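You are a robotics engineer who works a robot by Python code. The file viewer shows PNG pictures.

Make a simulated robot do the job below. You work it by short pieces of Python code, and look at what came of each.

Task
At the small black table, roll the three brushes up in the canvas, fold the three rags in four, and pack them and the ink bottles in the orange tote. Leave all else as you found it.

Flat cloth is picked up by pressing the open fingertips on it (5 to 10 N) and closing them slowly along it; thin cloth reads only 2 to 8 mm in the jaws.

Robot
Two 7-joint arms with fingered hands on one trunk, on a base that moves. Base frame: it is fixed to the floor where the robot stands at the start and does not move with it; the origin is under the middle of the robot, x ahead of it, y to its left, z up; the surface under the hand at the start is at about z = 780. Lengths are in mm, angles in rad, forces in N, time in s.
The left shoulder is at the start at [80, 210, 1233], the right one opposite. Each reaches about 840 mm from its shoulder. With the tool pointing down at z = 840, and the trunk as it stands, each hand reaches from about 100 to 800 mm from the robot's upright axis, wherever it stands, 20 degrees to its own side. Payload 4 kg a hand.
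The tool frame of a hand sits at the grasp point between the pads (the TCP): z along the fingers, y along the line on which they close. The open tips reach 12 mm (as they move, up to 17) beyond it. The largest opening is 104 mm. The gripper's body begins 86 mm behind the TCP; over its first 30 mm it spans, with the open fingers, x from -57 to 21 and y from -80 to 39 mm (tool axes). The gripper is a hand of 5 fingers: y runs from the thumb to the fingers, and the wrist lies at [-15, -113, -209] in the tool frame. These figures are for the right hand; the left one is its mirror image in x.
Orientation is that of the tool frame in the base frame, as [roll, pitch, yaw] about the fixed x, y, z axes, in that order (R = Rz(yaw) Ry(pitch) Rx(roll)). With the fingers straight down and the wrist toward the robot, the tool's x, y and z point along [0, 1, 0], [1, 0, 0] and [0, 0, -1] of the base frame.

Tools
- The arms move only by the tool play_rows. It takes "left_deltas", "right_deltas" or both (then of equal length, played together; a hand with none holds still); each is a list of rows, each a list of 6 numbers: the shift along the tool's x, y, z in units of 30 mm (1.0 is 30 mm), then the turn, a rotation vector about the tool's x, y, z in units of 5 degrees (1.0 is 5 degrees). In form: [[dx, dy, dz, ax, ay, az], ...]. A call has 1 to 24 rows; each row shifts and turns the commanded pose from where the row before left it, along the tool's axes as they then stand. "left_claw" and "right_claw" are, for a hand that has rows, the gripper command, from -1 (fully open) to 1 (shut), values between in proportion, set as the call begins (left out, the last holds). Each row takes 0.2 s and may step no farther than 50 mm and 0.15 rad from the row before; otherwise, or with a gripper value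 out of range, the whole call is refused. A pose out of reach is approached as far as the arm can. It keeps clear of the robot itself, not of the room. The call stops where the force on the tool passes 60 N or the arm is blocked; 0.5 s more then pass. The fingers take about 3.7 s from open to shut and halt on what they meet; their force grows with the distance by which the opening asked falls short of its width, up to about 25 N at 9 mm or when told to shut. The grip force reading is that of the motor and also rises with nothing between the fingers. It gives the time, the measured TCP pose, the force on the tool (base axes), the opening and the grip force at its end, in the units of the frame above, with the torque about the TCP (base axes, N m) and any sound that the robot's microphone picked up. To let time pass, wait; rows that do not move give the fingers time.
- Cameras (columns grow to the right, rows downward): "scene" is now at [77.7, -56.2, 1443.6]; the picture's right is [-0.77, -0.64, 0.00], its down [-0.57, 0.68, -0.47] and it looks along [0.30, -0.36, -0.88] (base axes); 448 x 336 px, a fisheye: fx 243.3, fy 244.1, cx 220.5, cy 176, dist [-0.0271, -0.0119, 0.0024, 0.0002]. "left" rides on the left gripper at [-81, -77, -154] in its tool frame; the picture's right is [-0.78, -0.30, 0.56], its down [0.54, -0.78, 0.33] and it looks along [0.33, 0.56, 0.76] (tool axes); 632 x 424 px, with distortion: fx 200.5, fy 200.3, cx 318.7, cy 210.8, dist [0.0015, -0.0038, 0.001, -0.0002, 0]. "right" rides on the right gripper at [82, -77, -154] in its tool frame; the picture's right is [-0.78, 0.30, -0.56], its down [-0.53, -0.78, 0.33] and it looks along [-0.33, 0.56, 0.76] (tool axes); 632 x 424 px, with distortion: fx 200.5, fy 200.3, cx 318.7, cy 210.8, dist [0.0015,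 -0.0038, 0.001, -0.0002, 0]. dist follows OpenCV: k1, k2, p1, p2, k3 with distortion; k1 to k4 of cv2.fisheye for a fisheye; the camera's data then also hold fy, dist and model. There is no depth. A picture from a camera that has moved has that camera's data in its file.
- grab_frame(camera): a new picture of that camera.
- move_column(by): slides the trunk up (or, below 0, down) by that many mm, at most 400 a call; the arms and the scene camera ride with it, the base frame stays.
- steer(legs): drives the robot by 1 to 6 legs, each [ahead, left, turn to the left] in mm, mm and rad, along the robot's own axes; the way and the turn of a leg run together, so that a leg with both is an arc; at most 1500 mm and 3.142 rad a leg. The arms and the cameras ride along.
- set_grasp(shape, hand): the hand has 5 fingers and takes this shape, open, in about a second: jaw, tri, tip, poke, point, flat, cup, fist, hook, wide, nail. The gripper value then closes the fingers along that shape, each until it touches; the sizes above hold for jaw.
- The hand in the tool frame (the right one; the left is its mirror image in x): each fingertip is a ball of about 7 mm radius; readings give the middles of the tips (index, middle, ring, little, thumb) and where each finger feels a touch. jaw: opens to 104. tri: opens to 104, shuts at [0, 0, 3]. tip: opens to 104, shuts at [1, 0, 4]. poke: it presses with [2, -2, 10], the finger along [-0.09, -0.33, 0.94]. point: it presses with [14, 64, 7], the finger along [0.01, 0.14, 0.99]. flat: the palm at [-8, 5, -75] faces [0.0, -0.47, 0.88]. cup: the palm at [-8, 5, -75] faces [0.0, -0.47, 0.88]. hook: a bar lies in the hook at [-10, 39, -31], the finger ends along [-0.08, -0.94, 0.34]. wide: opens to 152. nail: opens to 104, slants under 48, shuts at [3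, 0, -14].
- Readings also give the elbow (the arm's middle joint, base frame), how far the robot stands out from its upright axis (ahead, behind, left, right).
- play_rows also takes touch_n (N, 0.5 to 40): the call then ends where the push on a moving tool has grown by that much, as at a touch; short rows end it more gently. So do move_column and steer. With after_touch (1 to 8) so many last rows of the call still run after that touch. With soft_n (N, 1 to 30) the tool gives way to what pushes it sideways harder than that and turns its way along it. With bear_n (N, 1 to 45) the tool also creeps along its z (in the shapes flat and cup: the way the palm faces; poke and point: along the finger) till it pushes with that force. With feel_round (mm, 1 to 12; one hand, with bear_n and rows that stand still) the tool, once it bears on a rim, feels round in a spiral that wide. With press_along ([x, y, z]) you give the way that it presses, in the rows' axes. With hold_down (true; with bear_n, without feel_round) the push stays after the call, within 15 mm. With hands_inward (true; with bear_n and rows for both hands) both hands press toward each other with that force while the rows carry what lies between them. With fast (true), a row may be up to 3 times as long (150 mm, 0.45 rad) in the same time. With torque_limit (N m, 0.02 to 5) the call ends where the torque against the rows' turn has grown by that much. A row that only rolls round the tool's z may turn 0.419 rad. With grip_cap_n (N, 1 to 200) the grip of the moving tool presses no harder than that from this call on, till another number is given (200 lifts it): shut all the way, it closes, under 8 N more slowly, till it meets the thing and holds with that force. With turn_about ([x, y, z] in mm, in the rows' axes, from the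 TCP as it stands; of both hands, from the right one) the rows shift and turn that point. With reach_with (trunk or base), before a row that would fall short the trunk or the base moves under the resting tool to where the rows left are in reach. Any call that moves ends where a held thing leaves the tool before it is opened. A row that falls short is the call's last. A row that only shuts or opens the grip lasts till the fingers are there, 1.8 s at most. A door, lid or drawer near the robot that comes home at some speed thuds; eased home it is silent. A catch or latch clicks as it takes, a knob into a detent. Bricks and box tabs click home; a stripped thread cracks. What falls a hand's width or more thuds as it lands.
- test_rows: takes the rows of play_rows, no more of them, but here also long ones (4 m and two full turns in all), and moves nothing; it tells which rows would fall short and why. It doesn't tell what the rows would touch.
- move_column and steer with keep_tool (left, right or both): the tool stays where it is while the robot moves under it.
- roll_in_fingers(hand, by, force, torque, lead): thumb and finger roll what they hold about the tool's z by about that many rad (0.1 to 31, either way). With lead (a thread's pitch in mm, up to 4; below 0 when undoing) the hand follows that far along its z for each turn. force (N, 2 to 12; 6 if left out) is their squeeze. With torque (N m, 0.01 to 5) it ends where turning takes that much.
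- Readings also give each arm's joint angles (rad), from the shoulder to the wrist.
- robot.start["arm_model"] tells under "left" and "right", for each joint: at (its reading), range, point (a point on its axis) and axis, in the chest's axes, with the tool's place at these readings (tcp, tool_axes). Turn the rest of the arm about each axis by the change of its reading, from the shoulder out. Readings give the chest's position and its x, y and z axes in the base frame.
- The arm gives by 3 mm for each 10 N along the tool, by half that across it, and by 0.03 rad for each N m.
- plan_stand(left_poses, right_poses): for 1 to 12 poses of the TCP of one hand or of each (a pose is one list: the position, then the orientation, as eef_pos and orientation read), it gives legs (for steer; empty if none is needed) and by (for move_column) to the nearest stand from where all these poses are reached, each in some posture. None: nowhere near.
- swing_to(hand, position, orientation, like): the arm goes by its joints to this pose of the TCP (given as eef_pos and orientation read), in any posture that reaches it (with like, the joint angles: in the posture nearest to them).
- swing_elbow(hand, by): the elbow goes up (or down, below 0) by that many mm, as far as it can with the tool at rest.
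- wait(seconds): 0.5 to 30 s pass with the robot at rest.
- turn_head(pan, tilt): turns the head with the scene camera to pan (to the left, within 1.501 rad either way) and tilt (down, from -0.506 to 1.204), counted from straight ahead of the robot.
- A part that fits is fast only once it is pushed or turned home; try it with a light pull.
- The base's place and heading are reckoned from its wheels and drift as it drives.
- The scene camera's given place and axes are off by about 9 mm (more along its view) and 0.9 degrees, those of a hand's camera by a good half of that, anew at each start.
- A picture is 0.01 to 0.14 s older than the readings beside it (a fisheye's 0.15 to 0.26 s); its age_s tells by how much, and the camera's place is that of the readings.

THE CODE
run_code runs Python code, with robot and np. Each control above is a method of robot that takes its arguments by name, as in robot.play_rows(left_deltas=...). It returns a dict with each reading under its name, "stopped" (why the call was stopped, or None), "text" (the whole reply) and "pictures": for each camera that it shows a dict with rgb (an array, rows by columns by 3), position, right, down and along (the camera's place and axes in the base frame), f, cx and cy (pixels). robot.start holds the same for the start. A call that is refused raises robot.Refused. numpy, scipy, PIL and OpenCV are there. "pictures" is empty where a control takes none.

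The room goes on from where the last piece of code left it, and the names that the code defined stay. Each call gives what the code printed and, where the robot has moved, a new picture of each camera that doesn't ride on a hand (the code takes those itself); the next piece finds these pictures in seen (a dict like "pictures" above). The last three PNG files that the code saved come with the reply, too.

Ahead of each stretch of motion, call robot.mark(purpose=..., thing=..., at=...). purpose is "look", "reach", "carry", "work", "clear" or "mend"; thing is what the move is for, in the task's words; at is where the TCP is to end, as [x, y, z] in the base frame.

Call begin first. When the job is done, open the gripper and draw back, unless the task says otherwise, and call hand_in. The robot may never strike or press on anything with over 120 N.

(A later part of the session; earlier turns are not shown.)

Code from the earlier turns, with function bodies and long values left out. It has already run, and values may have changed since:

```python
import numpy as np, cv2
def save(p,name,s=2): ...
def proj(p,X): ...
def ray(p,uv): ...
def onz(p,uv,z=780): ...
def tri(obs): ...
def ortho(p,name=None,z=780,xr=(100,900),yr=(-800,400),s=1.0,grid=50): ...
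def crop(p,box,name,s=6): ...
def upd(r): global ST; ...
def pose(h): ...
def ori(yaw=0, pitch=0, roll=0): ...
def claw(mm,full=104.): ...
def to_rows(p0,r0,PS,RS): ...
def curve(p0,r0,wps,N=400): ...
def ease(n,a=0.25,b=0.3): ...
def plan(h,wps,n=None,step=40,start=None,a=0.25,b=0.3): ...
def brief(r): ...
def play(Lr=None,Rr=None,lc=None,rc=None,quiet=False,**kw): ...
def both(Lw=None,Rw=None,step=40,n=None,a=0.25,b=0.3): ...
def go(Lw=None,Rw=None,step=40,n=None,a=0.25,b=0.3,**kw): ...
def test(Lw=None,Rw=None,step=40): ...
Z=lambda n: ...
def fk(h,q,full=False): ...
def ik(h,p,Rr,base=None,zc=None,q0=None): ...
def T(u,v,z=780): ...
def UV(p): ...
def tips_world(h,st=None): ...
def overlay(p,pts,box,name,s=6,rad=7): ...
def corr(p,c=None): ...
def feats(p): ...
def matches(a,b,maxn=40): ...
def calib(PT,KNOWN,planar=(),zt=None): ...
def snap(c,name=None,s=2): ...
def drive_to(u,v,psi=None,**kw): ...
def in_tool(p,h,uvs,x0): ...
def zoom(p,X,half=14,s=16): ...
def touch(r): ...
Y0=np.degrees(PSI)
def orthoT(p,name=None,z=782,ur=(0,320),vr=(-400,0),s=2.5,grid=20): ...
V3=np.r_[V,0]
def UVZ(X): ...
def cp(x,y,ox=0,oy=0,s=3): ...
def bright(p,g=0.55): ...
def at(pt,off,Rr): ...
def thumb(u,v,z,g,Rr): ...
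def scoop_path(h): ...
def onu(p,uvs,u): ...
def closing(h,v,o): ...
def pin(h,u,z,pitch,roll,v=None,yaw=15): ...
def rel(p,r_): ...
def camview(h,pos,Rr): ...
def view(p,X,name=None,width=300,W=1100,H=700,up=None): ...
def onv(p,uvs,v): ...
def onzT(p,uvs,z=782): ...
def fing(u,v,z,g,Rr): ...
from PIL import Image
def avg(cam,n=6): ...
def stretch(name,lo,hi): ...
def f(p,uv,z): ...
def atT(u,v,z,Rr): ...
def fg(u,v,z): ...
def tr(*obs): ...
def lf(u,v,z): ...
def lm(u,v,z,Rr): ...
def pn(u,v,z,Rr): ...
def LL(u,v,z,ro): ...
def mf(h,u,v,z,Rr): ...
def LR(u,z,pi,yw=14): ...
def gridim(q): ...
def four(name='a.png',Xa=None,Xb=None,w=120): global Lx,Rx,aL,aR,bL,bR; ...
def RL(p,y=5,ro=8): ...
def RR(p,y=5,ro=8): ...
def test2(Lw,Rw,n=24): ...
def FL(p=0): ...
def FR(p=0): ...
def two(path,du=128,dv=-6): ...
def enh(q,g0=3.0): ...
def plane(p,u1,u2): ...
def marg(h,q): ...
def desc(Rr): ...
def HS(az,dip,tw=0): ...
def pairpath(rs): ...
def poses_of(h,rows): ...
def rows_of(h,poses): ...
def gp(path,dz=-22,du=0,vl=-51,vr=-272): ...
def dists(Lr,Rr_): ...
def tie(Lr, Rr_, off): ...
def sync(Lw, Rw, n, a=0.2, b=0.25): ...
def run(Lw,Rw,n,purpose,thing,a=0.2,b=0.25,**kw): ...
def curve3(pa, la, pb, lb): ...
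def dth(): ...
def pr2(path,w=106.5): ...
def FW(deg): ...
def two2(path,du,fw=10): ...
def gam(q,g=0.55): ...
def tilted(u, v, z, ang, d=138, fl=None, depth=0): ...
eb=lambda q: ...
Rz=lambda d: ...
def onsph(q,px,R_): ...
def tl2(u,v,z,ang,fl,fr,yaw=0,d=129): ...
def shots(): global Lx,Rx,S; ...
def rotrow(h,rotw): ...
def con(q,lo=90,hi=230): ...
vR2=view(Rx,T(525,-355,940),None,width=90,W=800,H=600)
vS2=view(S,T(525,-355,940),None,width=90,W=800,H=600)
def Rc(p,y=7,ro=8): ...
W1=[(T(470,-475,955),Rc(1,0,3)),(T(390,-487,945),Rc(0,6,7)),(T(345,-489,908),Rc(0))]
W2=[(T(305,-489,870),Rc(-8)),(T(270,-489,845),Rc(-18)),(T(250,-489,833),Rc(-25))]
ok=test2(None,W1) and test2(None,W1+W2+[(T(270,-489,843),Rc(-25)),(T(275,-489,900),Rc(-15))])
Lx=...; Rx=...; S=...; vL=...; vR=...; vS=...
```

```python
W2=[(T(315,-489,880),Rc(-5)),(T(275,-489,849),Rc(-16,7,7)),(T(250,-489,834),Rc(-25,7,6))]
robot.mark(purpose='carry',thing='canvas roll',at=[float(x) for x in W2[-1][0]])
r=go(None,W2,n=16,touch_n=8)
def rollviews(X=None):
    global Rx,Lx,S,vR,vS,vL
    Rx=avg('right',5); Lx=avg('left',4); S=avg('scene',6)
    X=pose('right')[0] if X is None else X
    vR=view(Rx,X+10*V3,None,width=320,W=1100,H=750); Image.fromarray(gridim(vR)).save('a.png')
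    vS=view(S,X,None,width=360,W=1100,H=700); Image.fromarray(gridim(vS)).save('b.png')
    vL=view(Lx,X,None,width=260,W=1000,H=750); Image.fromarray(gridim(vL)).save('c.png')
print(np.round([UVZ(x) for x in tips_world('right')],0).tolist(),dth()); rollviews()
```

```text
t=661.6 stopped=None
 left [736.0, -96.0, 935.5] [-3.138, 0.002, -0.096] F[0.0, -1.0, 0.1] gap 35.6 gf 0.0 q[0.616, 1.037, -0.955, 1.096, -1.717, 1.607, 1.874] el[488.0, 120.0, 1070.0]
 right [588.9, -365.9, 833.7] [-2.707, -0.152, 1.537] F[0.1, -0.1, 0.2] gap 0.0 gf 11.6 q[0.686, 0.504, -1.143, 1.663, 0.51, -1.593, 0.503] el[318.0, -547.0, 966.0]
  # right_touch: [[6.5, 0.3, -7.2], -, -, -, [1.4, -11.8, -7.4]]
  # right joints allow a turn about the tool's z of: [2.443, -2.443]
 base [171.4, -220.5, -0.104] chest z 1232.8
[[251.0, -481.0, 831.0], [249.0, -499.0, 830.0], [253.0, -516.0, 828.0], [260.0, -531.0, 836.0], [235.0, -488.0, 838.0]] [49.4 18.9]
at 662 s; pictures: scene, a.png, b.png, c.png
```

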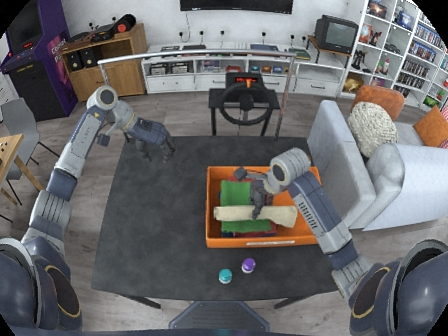

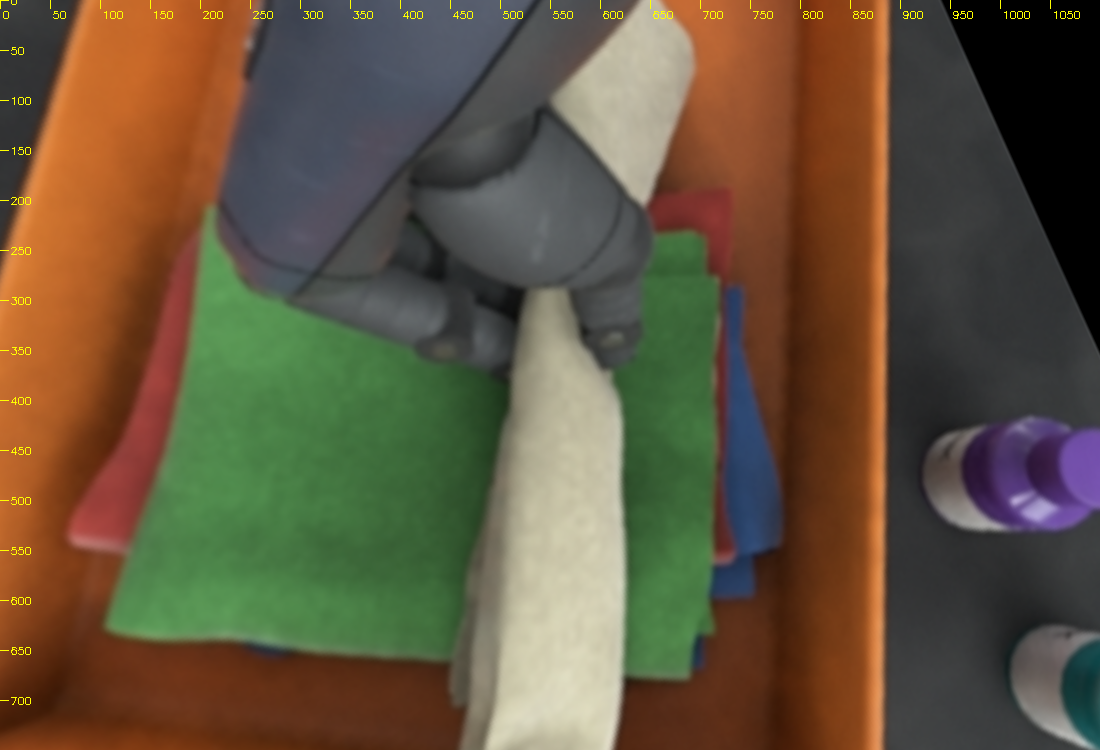

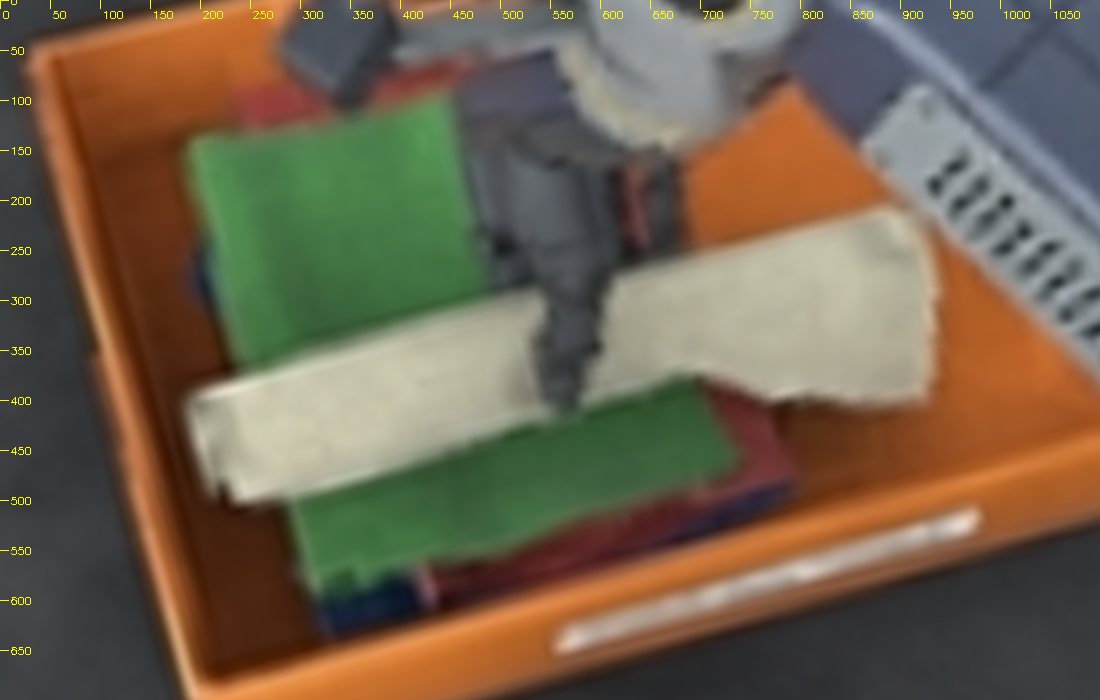

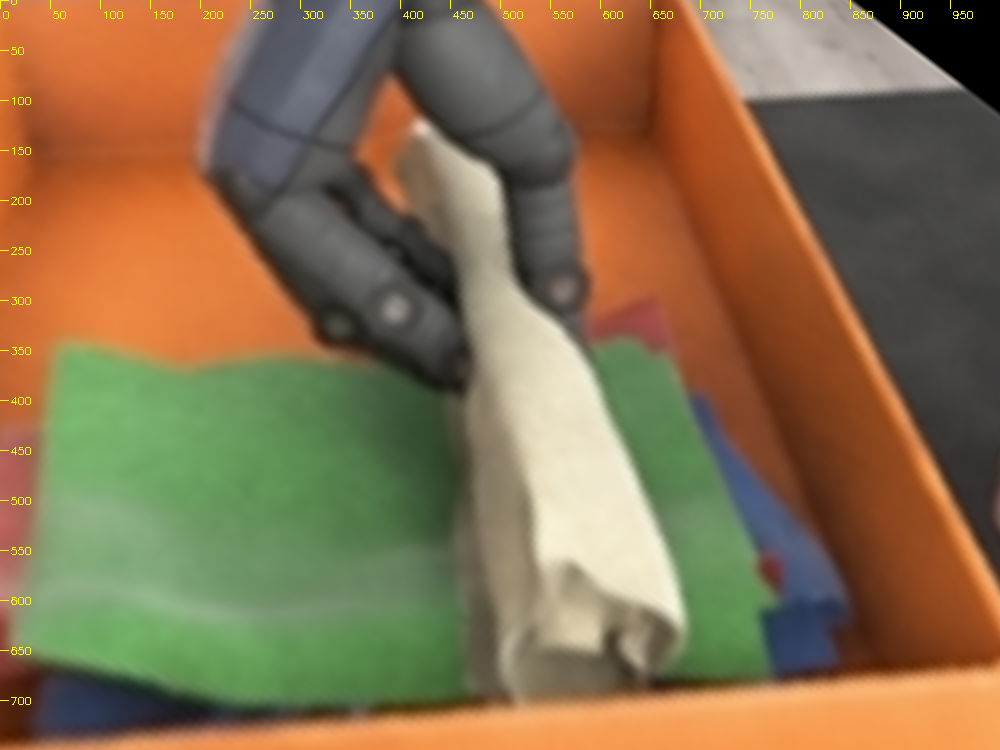

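```python
r=go(None,[(T(244,-487,826),Rc(-27,7,5))],n=4,touch_n=6)
print(np.round([UVZ(x) for x in tips_world('right')],0).tolist())
p0,r0=pose('right'); u0,v0,z0=UVZ(p0)
path=[(T(u0+22*i/8,v0,z0+9*i/8),r0) for i in range(1,9)]
path+=[(T(u0+22+du_,v0,z0+9+dz_),Rc(p_,7,5)) for du_,dz_,p_ in ((2,5,-27),(3,14,-26),(3,28,-24),(3,44,-21),(3,58,-19),(3,66,-18))]
robot.mark(purpose='clear',thing='canvas roll',at=[float(x) for x in path[-1][0]])
r=play(None,rows_of('right',path),rc=claw(52))
rollviews(T(262,-489,825))
```

```text
t=664.0 stopped=None
 left [736.0, -96.0, 935.6] [-3.138, 0.002, -0.096] F[-0.2, -1.0, -0.2] gap 35.6 gf 0.1 q[0.616, 1.038, -0.953, 1.096, -1.717, 1.609, 1.876] el[488.0, 120.0, 1070.0]
 right [582.5, -364.2, 825.3] [-2.668, -0.134, 1.537] F[-0.3, 1.8, 1.2] gap 0.0 gf 12.3 q[0.674, 0.52, -1.168, 1.635, 0.522, -1.607, 0.522] el[322.0, -549.0, 968.0]
  # right_touch: [[7.2, -0.2, -7.6], -, -, -, [0.7, -11.8, -6.6]]
  # right joints allow a turn about the tool's z of: [2.269, -2.269]
 base [171.4, -220.5, -0.104] chest z 1232.1
[[244.0, -480.0, 822.0], [242.0, -498.0, 822.0], [247.0, -515.0, 820.0], [254.0, -530.0, 828.0], [228.0, -487.0, 830.0]]
t=667.3 stopped=None
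 left [736.1, -96.0, 935.3] [-3.138, 0.002, -0.096] F[-0.3, -0.7, -0.1] gap 35.6 gf 0.0 q[0.616, 1.037, -0.955, 1.096, -1.717, 1.607, 1.874] el[488.0, 120.0, 1070.0]
 right [607.1, -365.9, 900.3] [-2.829, -0.118, 1.559] F[-0.8, 0.0, -0.8] gap 51.4 gf 0.0 q[0.63, 0.632, -1.105, 1.796, 0.532, -1.681, 0.593] el[348.0, -563.0, 986.0]
  # right joints allow a turn about the tool's z of: [2.618, -3.142]
 base [171.4, -220.5, -0.104] chest z 1233.1
at 667 s; pictures: scene, a.png, b.png, c.png
```

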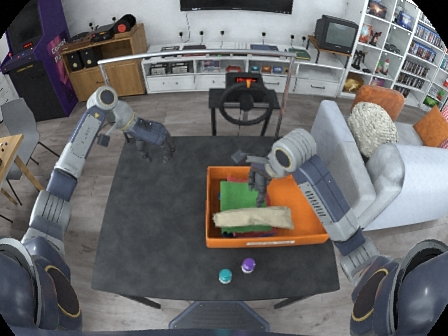

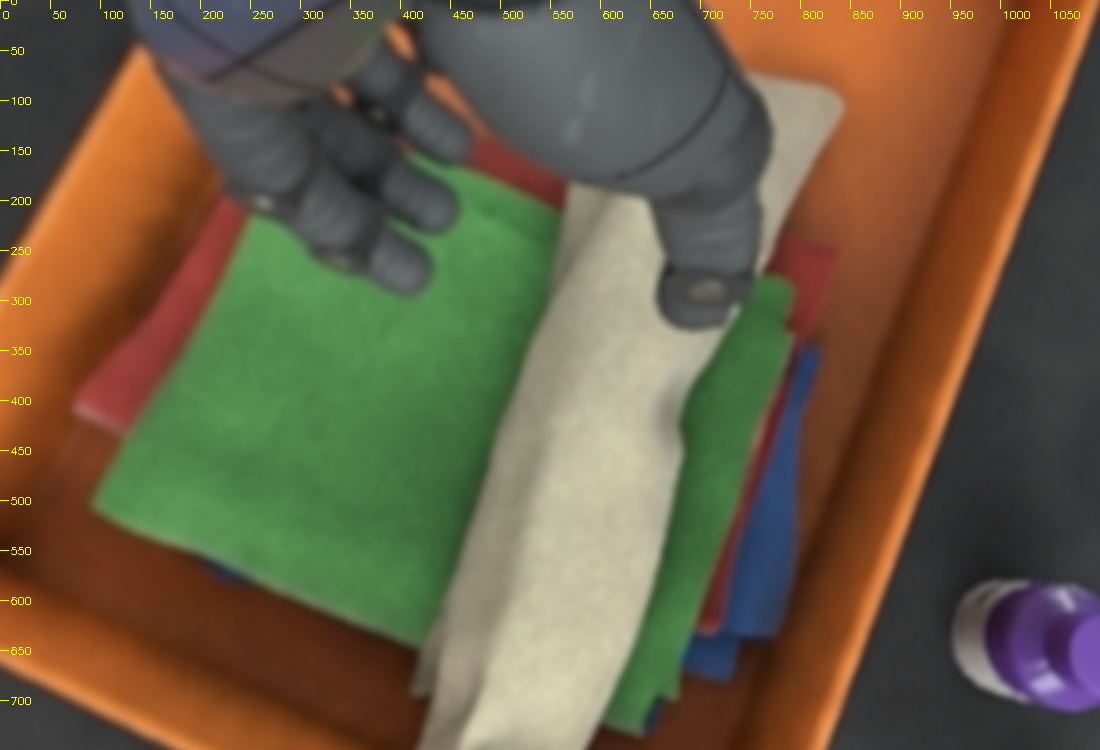

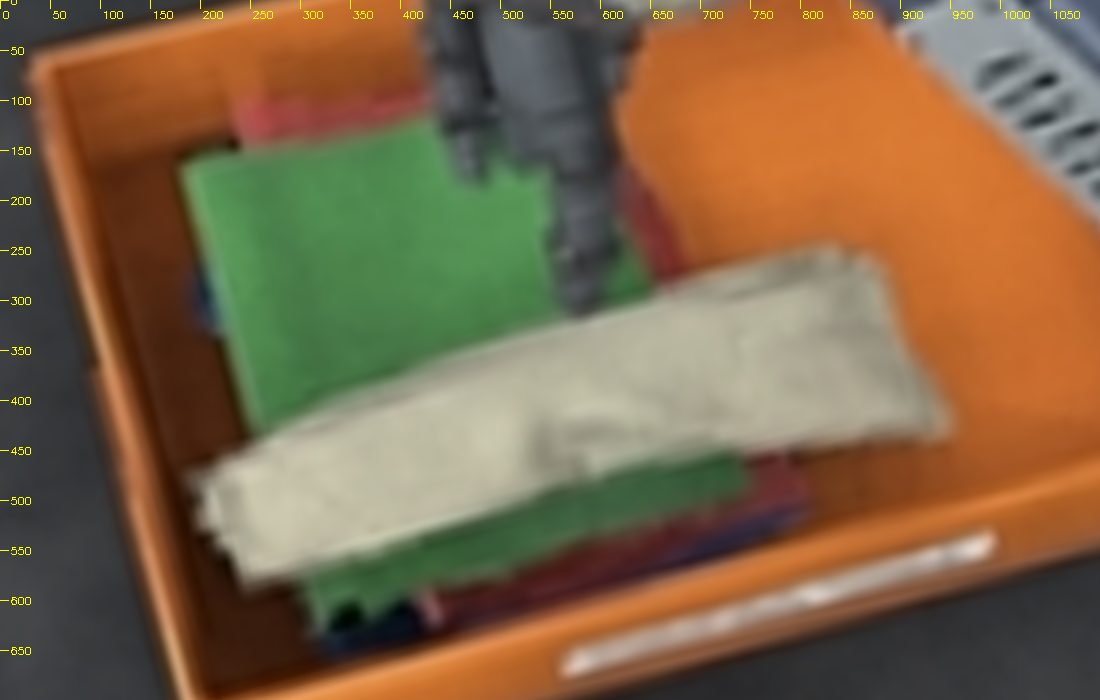

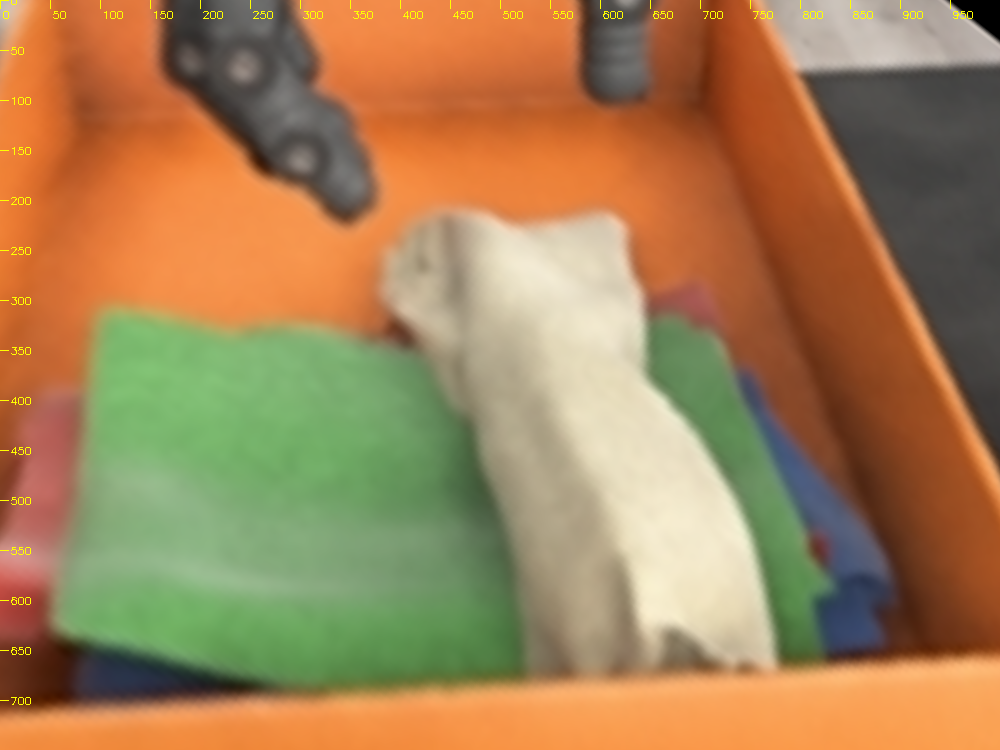

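```python
Rx=avg('right',8); Lx=avg('left',6); S=avg('scene',10)
X=T(235,-380,835)
aR=view(Rx,X,None,width=130,W=700,H=560); aL=view(Lx,X,None,width=130,W=700,H=560); aS=view(S,X,None,width=130,W=700,H=560)
Image.fromarray(np.vstack([np.hstack([gridim(aR),gridim(aL)]),np.hstack([gridim(aS),gridim(aS)*0])])).save('a.png')
orthoT(S,'b.png',z=825,ur=(150,420),vr=(-720,-340),s=2.8,grid=20)
print(UVZ(Rx['position']),UVZ(Lx['position']),UVZ(S['position']))
```

```text
[ 240.4 -431.8 1085.2] [ 289.7 -130.1 1086.9] [ -68.  -390.7 1470.5]
at 667 s; pictures: a.png, b.png
```

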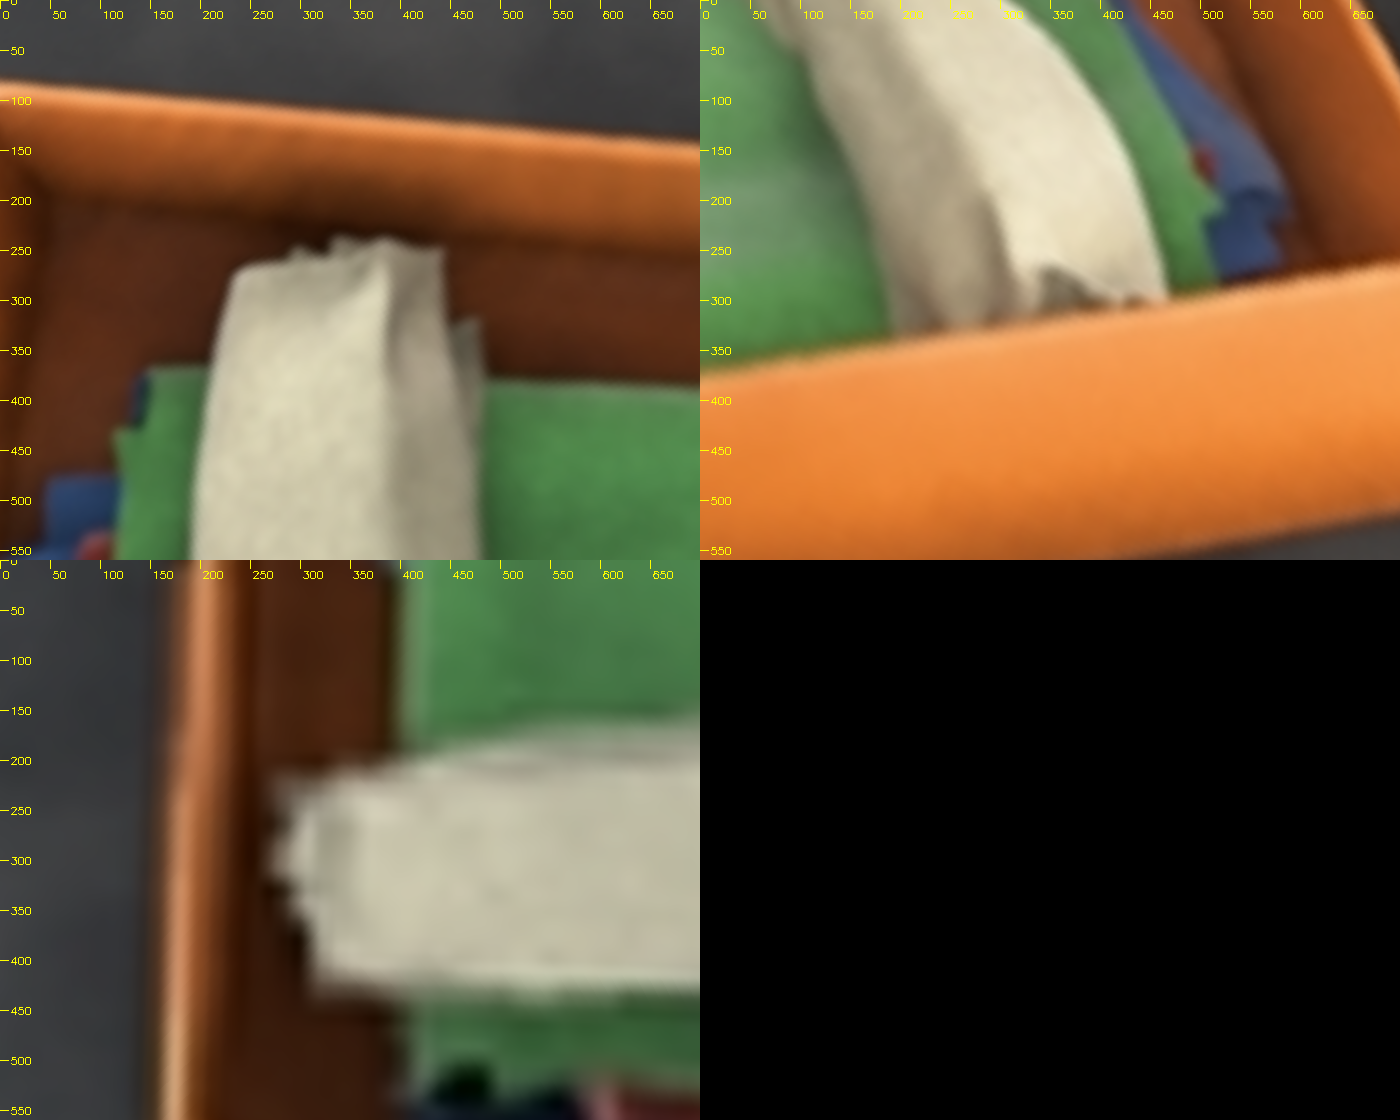

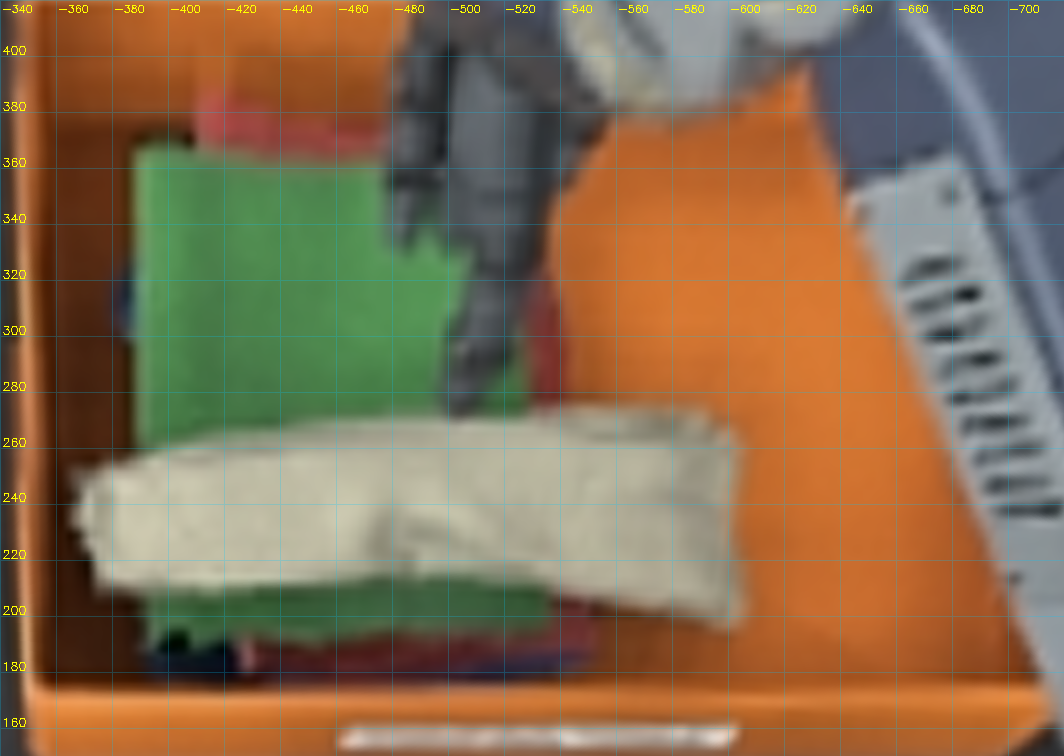

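```python
print('roll left top',tr((aR,(385,245)),(aL,(348,266))),'near-left',tr((aR,(238,270)),(aS,(315,425))))
ims=[]
BV={}
for nm_,X in (('teal',T(68,-409,812)),('purple',T(96,-473,812)),('brown',T(446,-700,812))):
    row=[]
    for cn,p_ in (('S',S),('L',Lx),('R',Rx)):
        q_=view(p_,X,None,width=100,W=400,H=400); BV[nm_,cn]=q_; row.append(gridim(q_))
    ims.append(np.hstack(row))
Image.fromarray(np.vstack(ims)).save('a.png')
```

```text
roll left top (array([ 238.7, -374.6,  844.4]), ([2.1, 2.1],)) near-left (array([ 212.6, -375.4,  817.3]), ([1.3, 1.3],))
at 667 s; pictures: a.png
```

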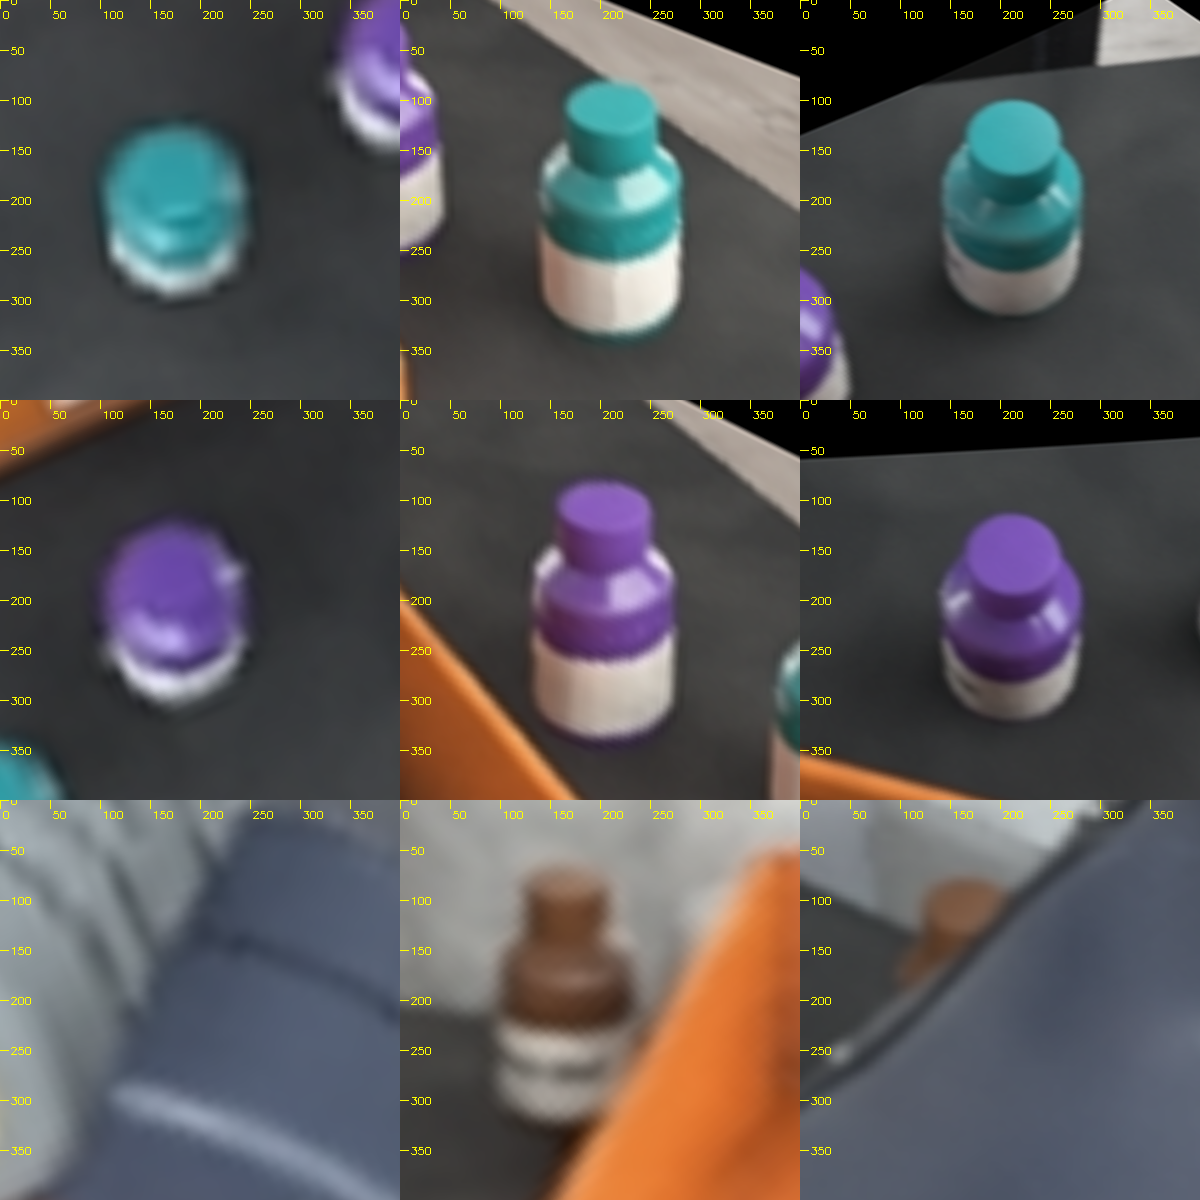

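```python
print('teal',tr((BV['teal','L'],(211,107)),(BV['teal','R'],(213,137))),f(BV['teal','R'],[(213,137)],838),f(BV['teal','L'],[(211,107)],838),f(BV['teal','S'],[(177,170)],838))
print('purple',tr((BV['purple','L'],(204,105)),(BV['purple','R'],(213,152))),f(BV['purple','R'],[(213,152)],838),f(BV['purple','L'],[(204,105)],838))
print('brown',f(BV['brown','L'],[(166,82)],838),f(BV['brown','R'],[(165,108)],838))
print('base teal',f(BV['teal','R'],[(212,262)],781),f(BV['teal','L'],[(211,297)],781))
Rb=lambda y,fw=0: FW(fw)*ori(Y0+y,0,0)
for y in (35,50,65):
    print(y); test2(None,[(T(170,-450,915),Rb(y*0.6,-8)),(T(75,-410,885),Rb(y)),(T(66,-409,812),Rb(y)),(T(80,-420,925),Rb(y)),(T(300,-590,925),Rb(30)),(T(330,-585,816),Rb(20))])
```

```text
teal (array([  68.1, -405.9,  840.9]), ([1.2, 1.2],)) [[  67.5 -405.9]] [[  63.9 -409.9]] [[  70.7 -403.7]]
purple (array([  98.1, -468.9,  842.2]), ([1.0, 1.0],)) [[  96.7 -469.7]] [[  93.6 -475.3]]
brown [[ 458.  -711.5]] [[ 454.7 -697.5]]
base teal [[  68.5 -405.8]] [[  66.4 -406.4]]
35
every row is in reach
50
every row is in reach
65
every row is in reach
at 667 s; pictures: scene
```

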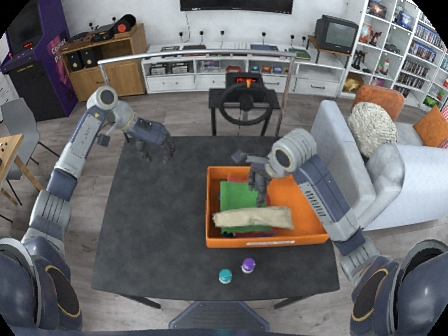

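```python
def bot(u,v,z,y,fw=0):
    R_=Rb(y,fw); return (T(u,v,z)+2.5*R_.apply([1,0,0]),R_)
W=[(T(160,-440,912),Rb(32,-8)),bot(73,-408,886,48),bot(68,-406,850,50),bot(68,-406,812,50)]
robot.mark(purpose='reach',thing='teal ink bottle',at=[float(x) for x in W[-1][0]])
r=go(None,W,n=18,rc=claw(58),b=0.45)
print(np.round([UVZ(x) for x in tips_world('right')],0).tolist())
Rx=avg('right',5); Lx=avg('left',4); S=avg('scene',6)
X=pose('right')[0]
vR=view(Rx,X,None,width=140,W=700,H=600); vL=view(Lx,X,None,width=160,W=700,H=600)
Image.fromarray(np.hstack([gridim(vR),gridim(vL)])).save('a.png')
orthoT(S,'b.png',z=825,ur=(150,420),vr=(-740,-340),s=2.8,grid=20)
```

```text
t=671.4 stopped=None
 left [736.0, -96.1, 935.5] [-3.138, 0.002, -0.096] F[-1.1, 0.2, -0.8] gap 35.6 gf 0.0 q[0.614, 1.038, -0.953, 1.093, -1.717, 1.607, 1.874] el[488.0, 120.0, 1070.0]
 right [413.9, -264.5, 813.0] [-3.14, -0.002, 2.341] F[-0.2, 0.3, 0.7] gap 57.5 gf 0.0 q[1.316, 0.702, -2.571, 2.152, 0.012, -0.976, 0.597] el[254.0, -642.0, 1014.0]
  # right joints allow a turn about the tool's z of: [1.396, -0.873]
 base [171.4, -220.5, -0.104] chest z 1232.6
[[84.0, -374.0, 809.0], [98.0, -384.0, 809.0], [110.0, -394.0, 813.0], [123.0, -402.0, 825.0], [42.0, -433.0, 811.0]]
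at 671 s; pictures: scene, a.png, b.png
```

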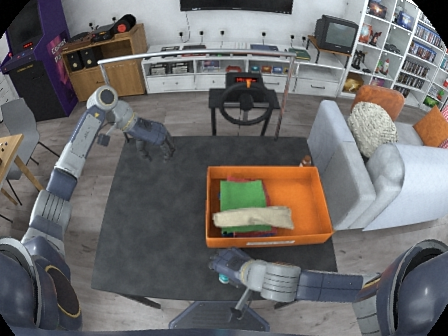

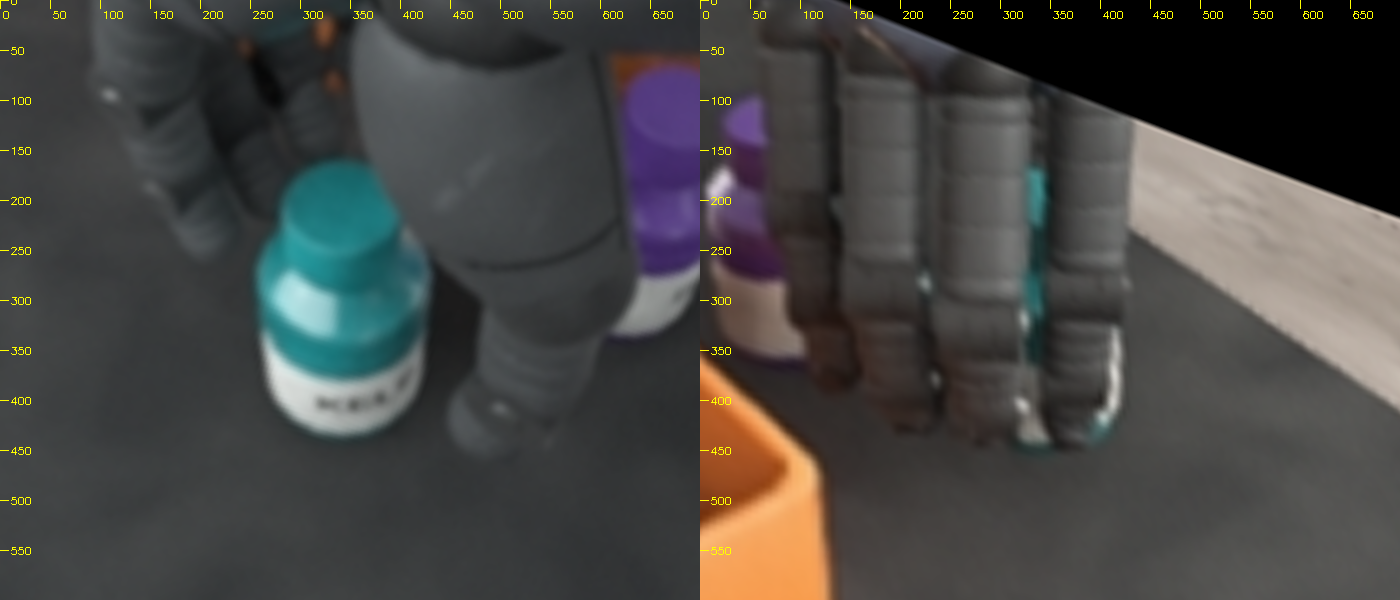

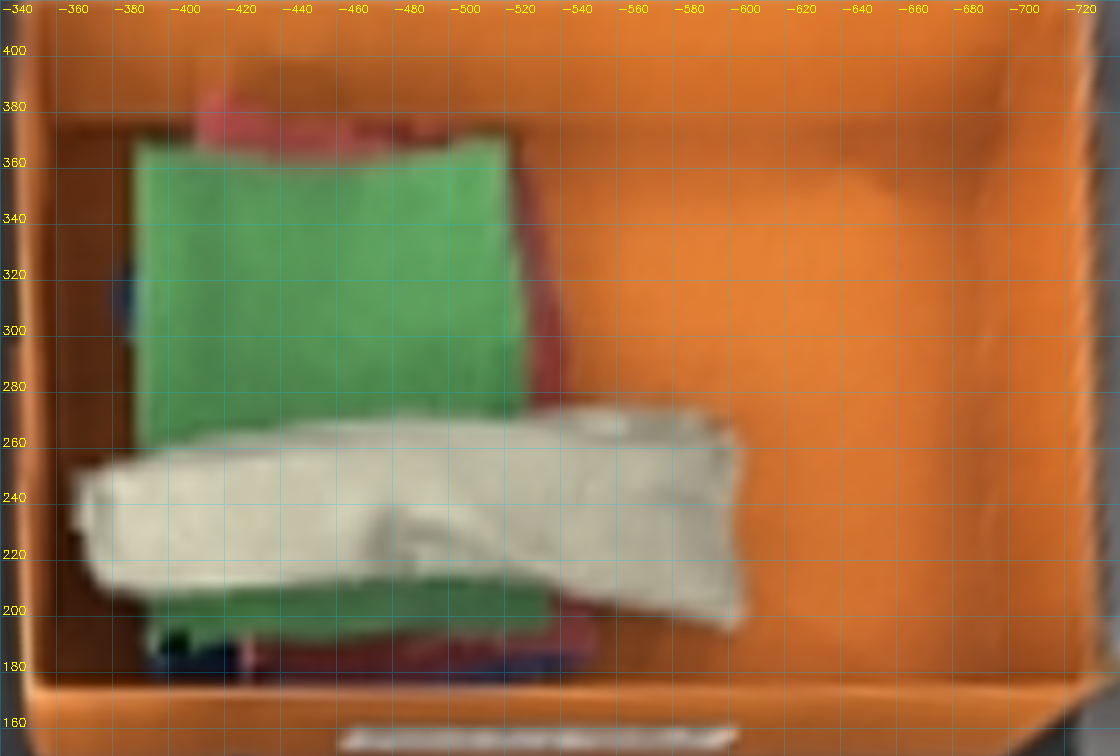

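```python
print(f(vR,[(341,207)],840))
r=play(None,Z(6),rc=1,grip_cap_n=9)
print(np.round([UVZ(x) for x in tips_world('right')],0).tolist(),dth())
if 25<r['right_gripper_opening' if 'right_gripper_opening' in r else [k for k in r if 'right' in k and ('open' in k or 'gap' in k)][0]]<40:
    pass
print([k for k in r if k.startswith('right')])
Rx=avg('right',4); vR=view(Rx,pose('right')[0],None,width=140,W=700,H=600); Image.fromarray(gridim(vR)).save('a.png')
```

```text
[[  67.7 -403.1]]
t=673.9 stopped=None
 left [736.0, -96.1, 935.5] [-3.138, 0.002, -0.096] F[-1.0, 0.3, -0.7] gap 35.6 gf 0.1 q[0.616, 1.038, -0.953, 1.093, -1.717, 1.607, 1.874] el[488.0, 120.0, 1070.0]
 right [413.6, -264.5, 812.8] [-3.142, -0.002, 2.342] F[-0.7, 0.1, 0.6] gap 25.2 gf 9.3 q[1.318, 0.702, -2.573, 2.152, 0.009, -0.976, 0.597] el[254.0, -642.0, 1014.0]
  # left_mean force: [-1.1, 0.22, -0.63]
  # right_mean force: [-0.7, -0.17, 0.79]
  # right_touch: [[6.2, 15.0, 4.7], [-7.6, 13.5, 3.9], -, -, [-0.4, -16.8, 3.3]]
  # right joints allow a turn about the tool's z of: [1.396, -0.873]
 base [171.4, -220.5, -0.104] chest z 1232.6
[[73.0, -386.0, 809.0], [86.0, -398.0, 809.0], [95.0, -413.0, 812.0], [108.0, -420.0, 825.0], [50.0, -423.0, 809.0]] [49.4 43.5]
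['right_eef_pos', 'right_orientation', 'right_wrist_force', 'right_mean force', 'right_moment', 'right_finger_gap', 'right_finger_force', 'right_shape', 'right_fingertips', 'right_touch', 'right_joint angles', 'right_elbow', "right joints allow a turn about the tool's z of"]
at 674 s; pictures: scene, a.png
```

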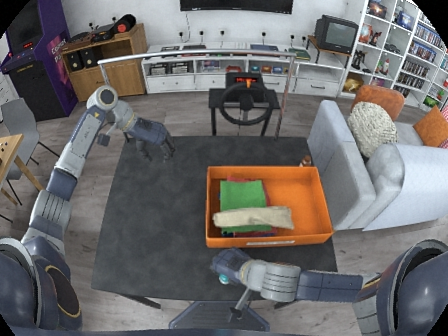

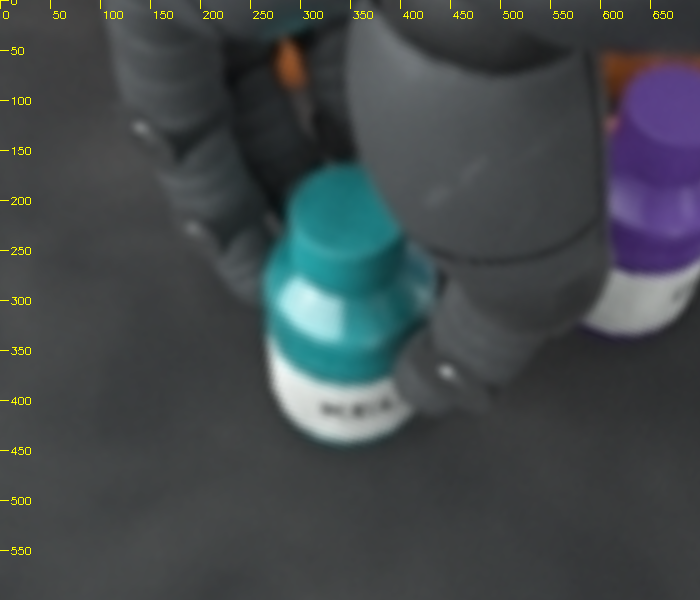

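```python
W=[bot(69,-407,860,50),bot(110,-450,915,45),bot(270,-565,918,22),bot(325,-585,880,12),bot(327,-587,824,12)]
ok=test2(None,W)
if ok:
    robot.mark(purpose='carry',thing='teal ink bottle',at=[float(x) for x in bot(327,-587,816,12)[0]])
    r=go(None,W,n=22,quiet=True)
    if not r['stopped']:
        r=go(None,[bot(327,-587,812,12)],n=5,a=0.01,b=0.01,touch_n=5)
    print(UVZ(pose('right')[0]))
    Rx=avg('right',4); Lx=avg('left',4); X=pose('right')[0]
    vR=view(Rx,X,None,width=200,W=700,H=600); vL=view(Lx,X,None,width=200,W=700,H=600)
    Image.fromarray(np.hstack([gridim(vR),gridim(vL)])).save('a.png')
```

```text
every row is in reach
t=681.0 stopped=stopped in row 5 (right hand): the force on the tool changed by as much as was asked; the commanded pose now lies on the row's line, as far along as the tool got
 left [736.0, -96.4, 935.7] [-3.138, 0.0, -0.096] F[0.3, 0.7, -0.7] gap 35.6 gf 0.0 q[0.616, 1.037, -0.955, 1.094, -1.717, 1.607, 1.874] el[488.0, 120.0, 1070.0]
 right [655.7, -469.0, 817.3] [3.138, 0.004, 1.681] F[-1.3, 0.7, 0.2] gap 25.2 gf 8.7 q[1.166, 0.724, -1.662, 1.663, 0.482, -0.969, 0.396] el[275.0, -633.0, 1010.0]
  # right_touch: [[5.4, 14.6, 4.4], [-8.9, 13.1, 4.3], -, -, [-0.6, -16.6, 2.4]]
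  # right joints allow a turn about the tool's z of: [1.92, -3.142]
  # stopped in row 5 (right hand): the force on the tool changed by as much as was asked; the commanded pose now lies on the row's line, as far along as the tool got
 base [171.4, -220.5, -0.104] chest z 1233.0
[ 327.2 -584.2  817.3]
at 681 s; pictures: scene, a.png
```

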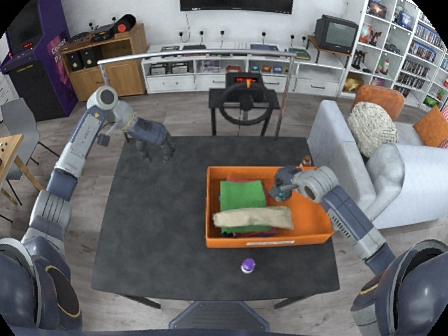

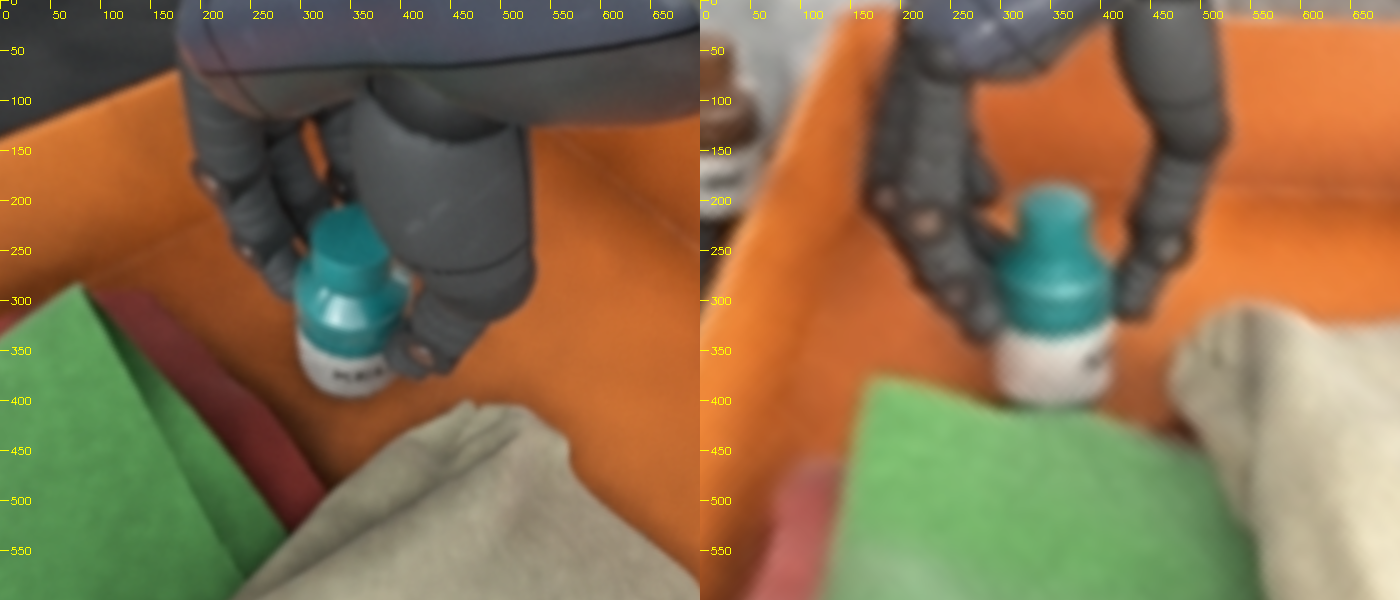

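```python
p0,r0=pose('right')
robot.mark(purpose='clear',thing='teal ink bottle',at=[float(x) for x in p0+[0,0,60]])
r=play(None,Z(3),rc=claw(52),quiet=True)
W=[(p0+[0,0,45],r0),bot(300,-575,895,22),bot(190,-520,905,62),bot(102,-472,884,98),bot(97.5,-468,850,100),bot(97.5,-468,813,100)]
if test2(None,W):
    robot.mark(purpose='reach',thing='purple ink bottle',at=[float(x) for x in W[-1][0]])
    r=go(None,W,n=24,b=0.35)
    print(np.round([UVZ(x) for x in tips_world('right')],0).tolist())
    Rx=avg('right',5); Lx=avg('left',4); S=avg('scene',6); X=pose('right')[0]
    vR=view(Rx,X,None,width=160,W=700,H=600); vL=view(Lx,X,None,width=200,W=700,H=600)
    Image.fromarray(np.hstack([gridim(vR),gridim(vL)])).save('a.png')
    orthoT(S,'b.png',z=825,ur=(150,500),vr=(-760,-340),s=2.4,grid=20)
```

```text
every row is in reach
t=687.9 stopped=None
 left [736.0, -96.3, 935.6] [-3.138, 0.002, -0.096] F[0.1, 0.6, -0.4] gap 35.6 gf 0.1 q[0.616, 1.037, -0.955, 1.093, -1.717, 1.606, 1.873] el[488.0, 120.0, 1071.0]
 right [435.7, -331.1, 813.7] [3.14, -0.005, -3.07] F[-1.6, -0.4, 0.9] gap 50.1 gf 0.1 q[1.241, 0.911, -2.114, 1.937, 1.293, -0.993, -0.99] el[272.0, -677.0, 1058.0]
  # right joints allow a turn about the tool's z of: [0.873, -3.84]
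 base [171.4, -220.5, -0.104] chest z 1233.3
[[82.0, -437.0, 810.0], [100.0, -434.0, 810.0], [115.0, -432.0, 814.0], [130.0, -426.0, 826.0], [101.0, -502.0, 810.0]]
at 688 s; pictures: scene, a.png, b.png
```

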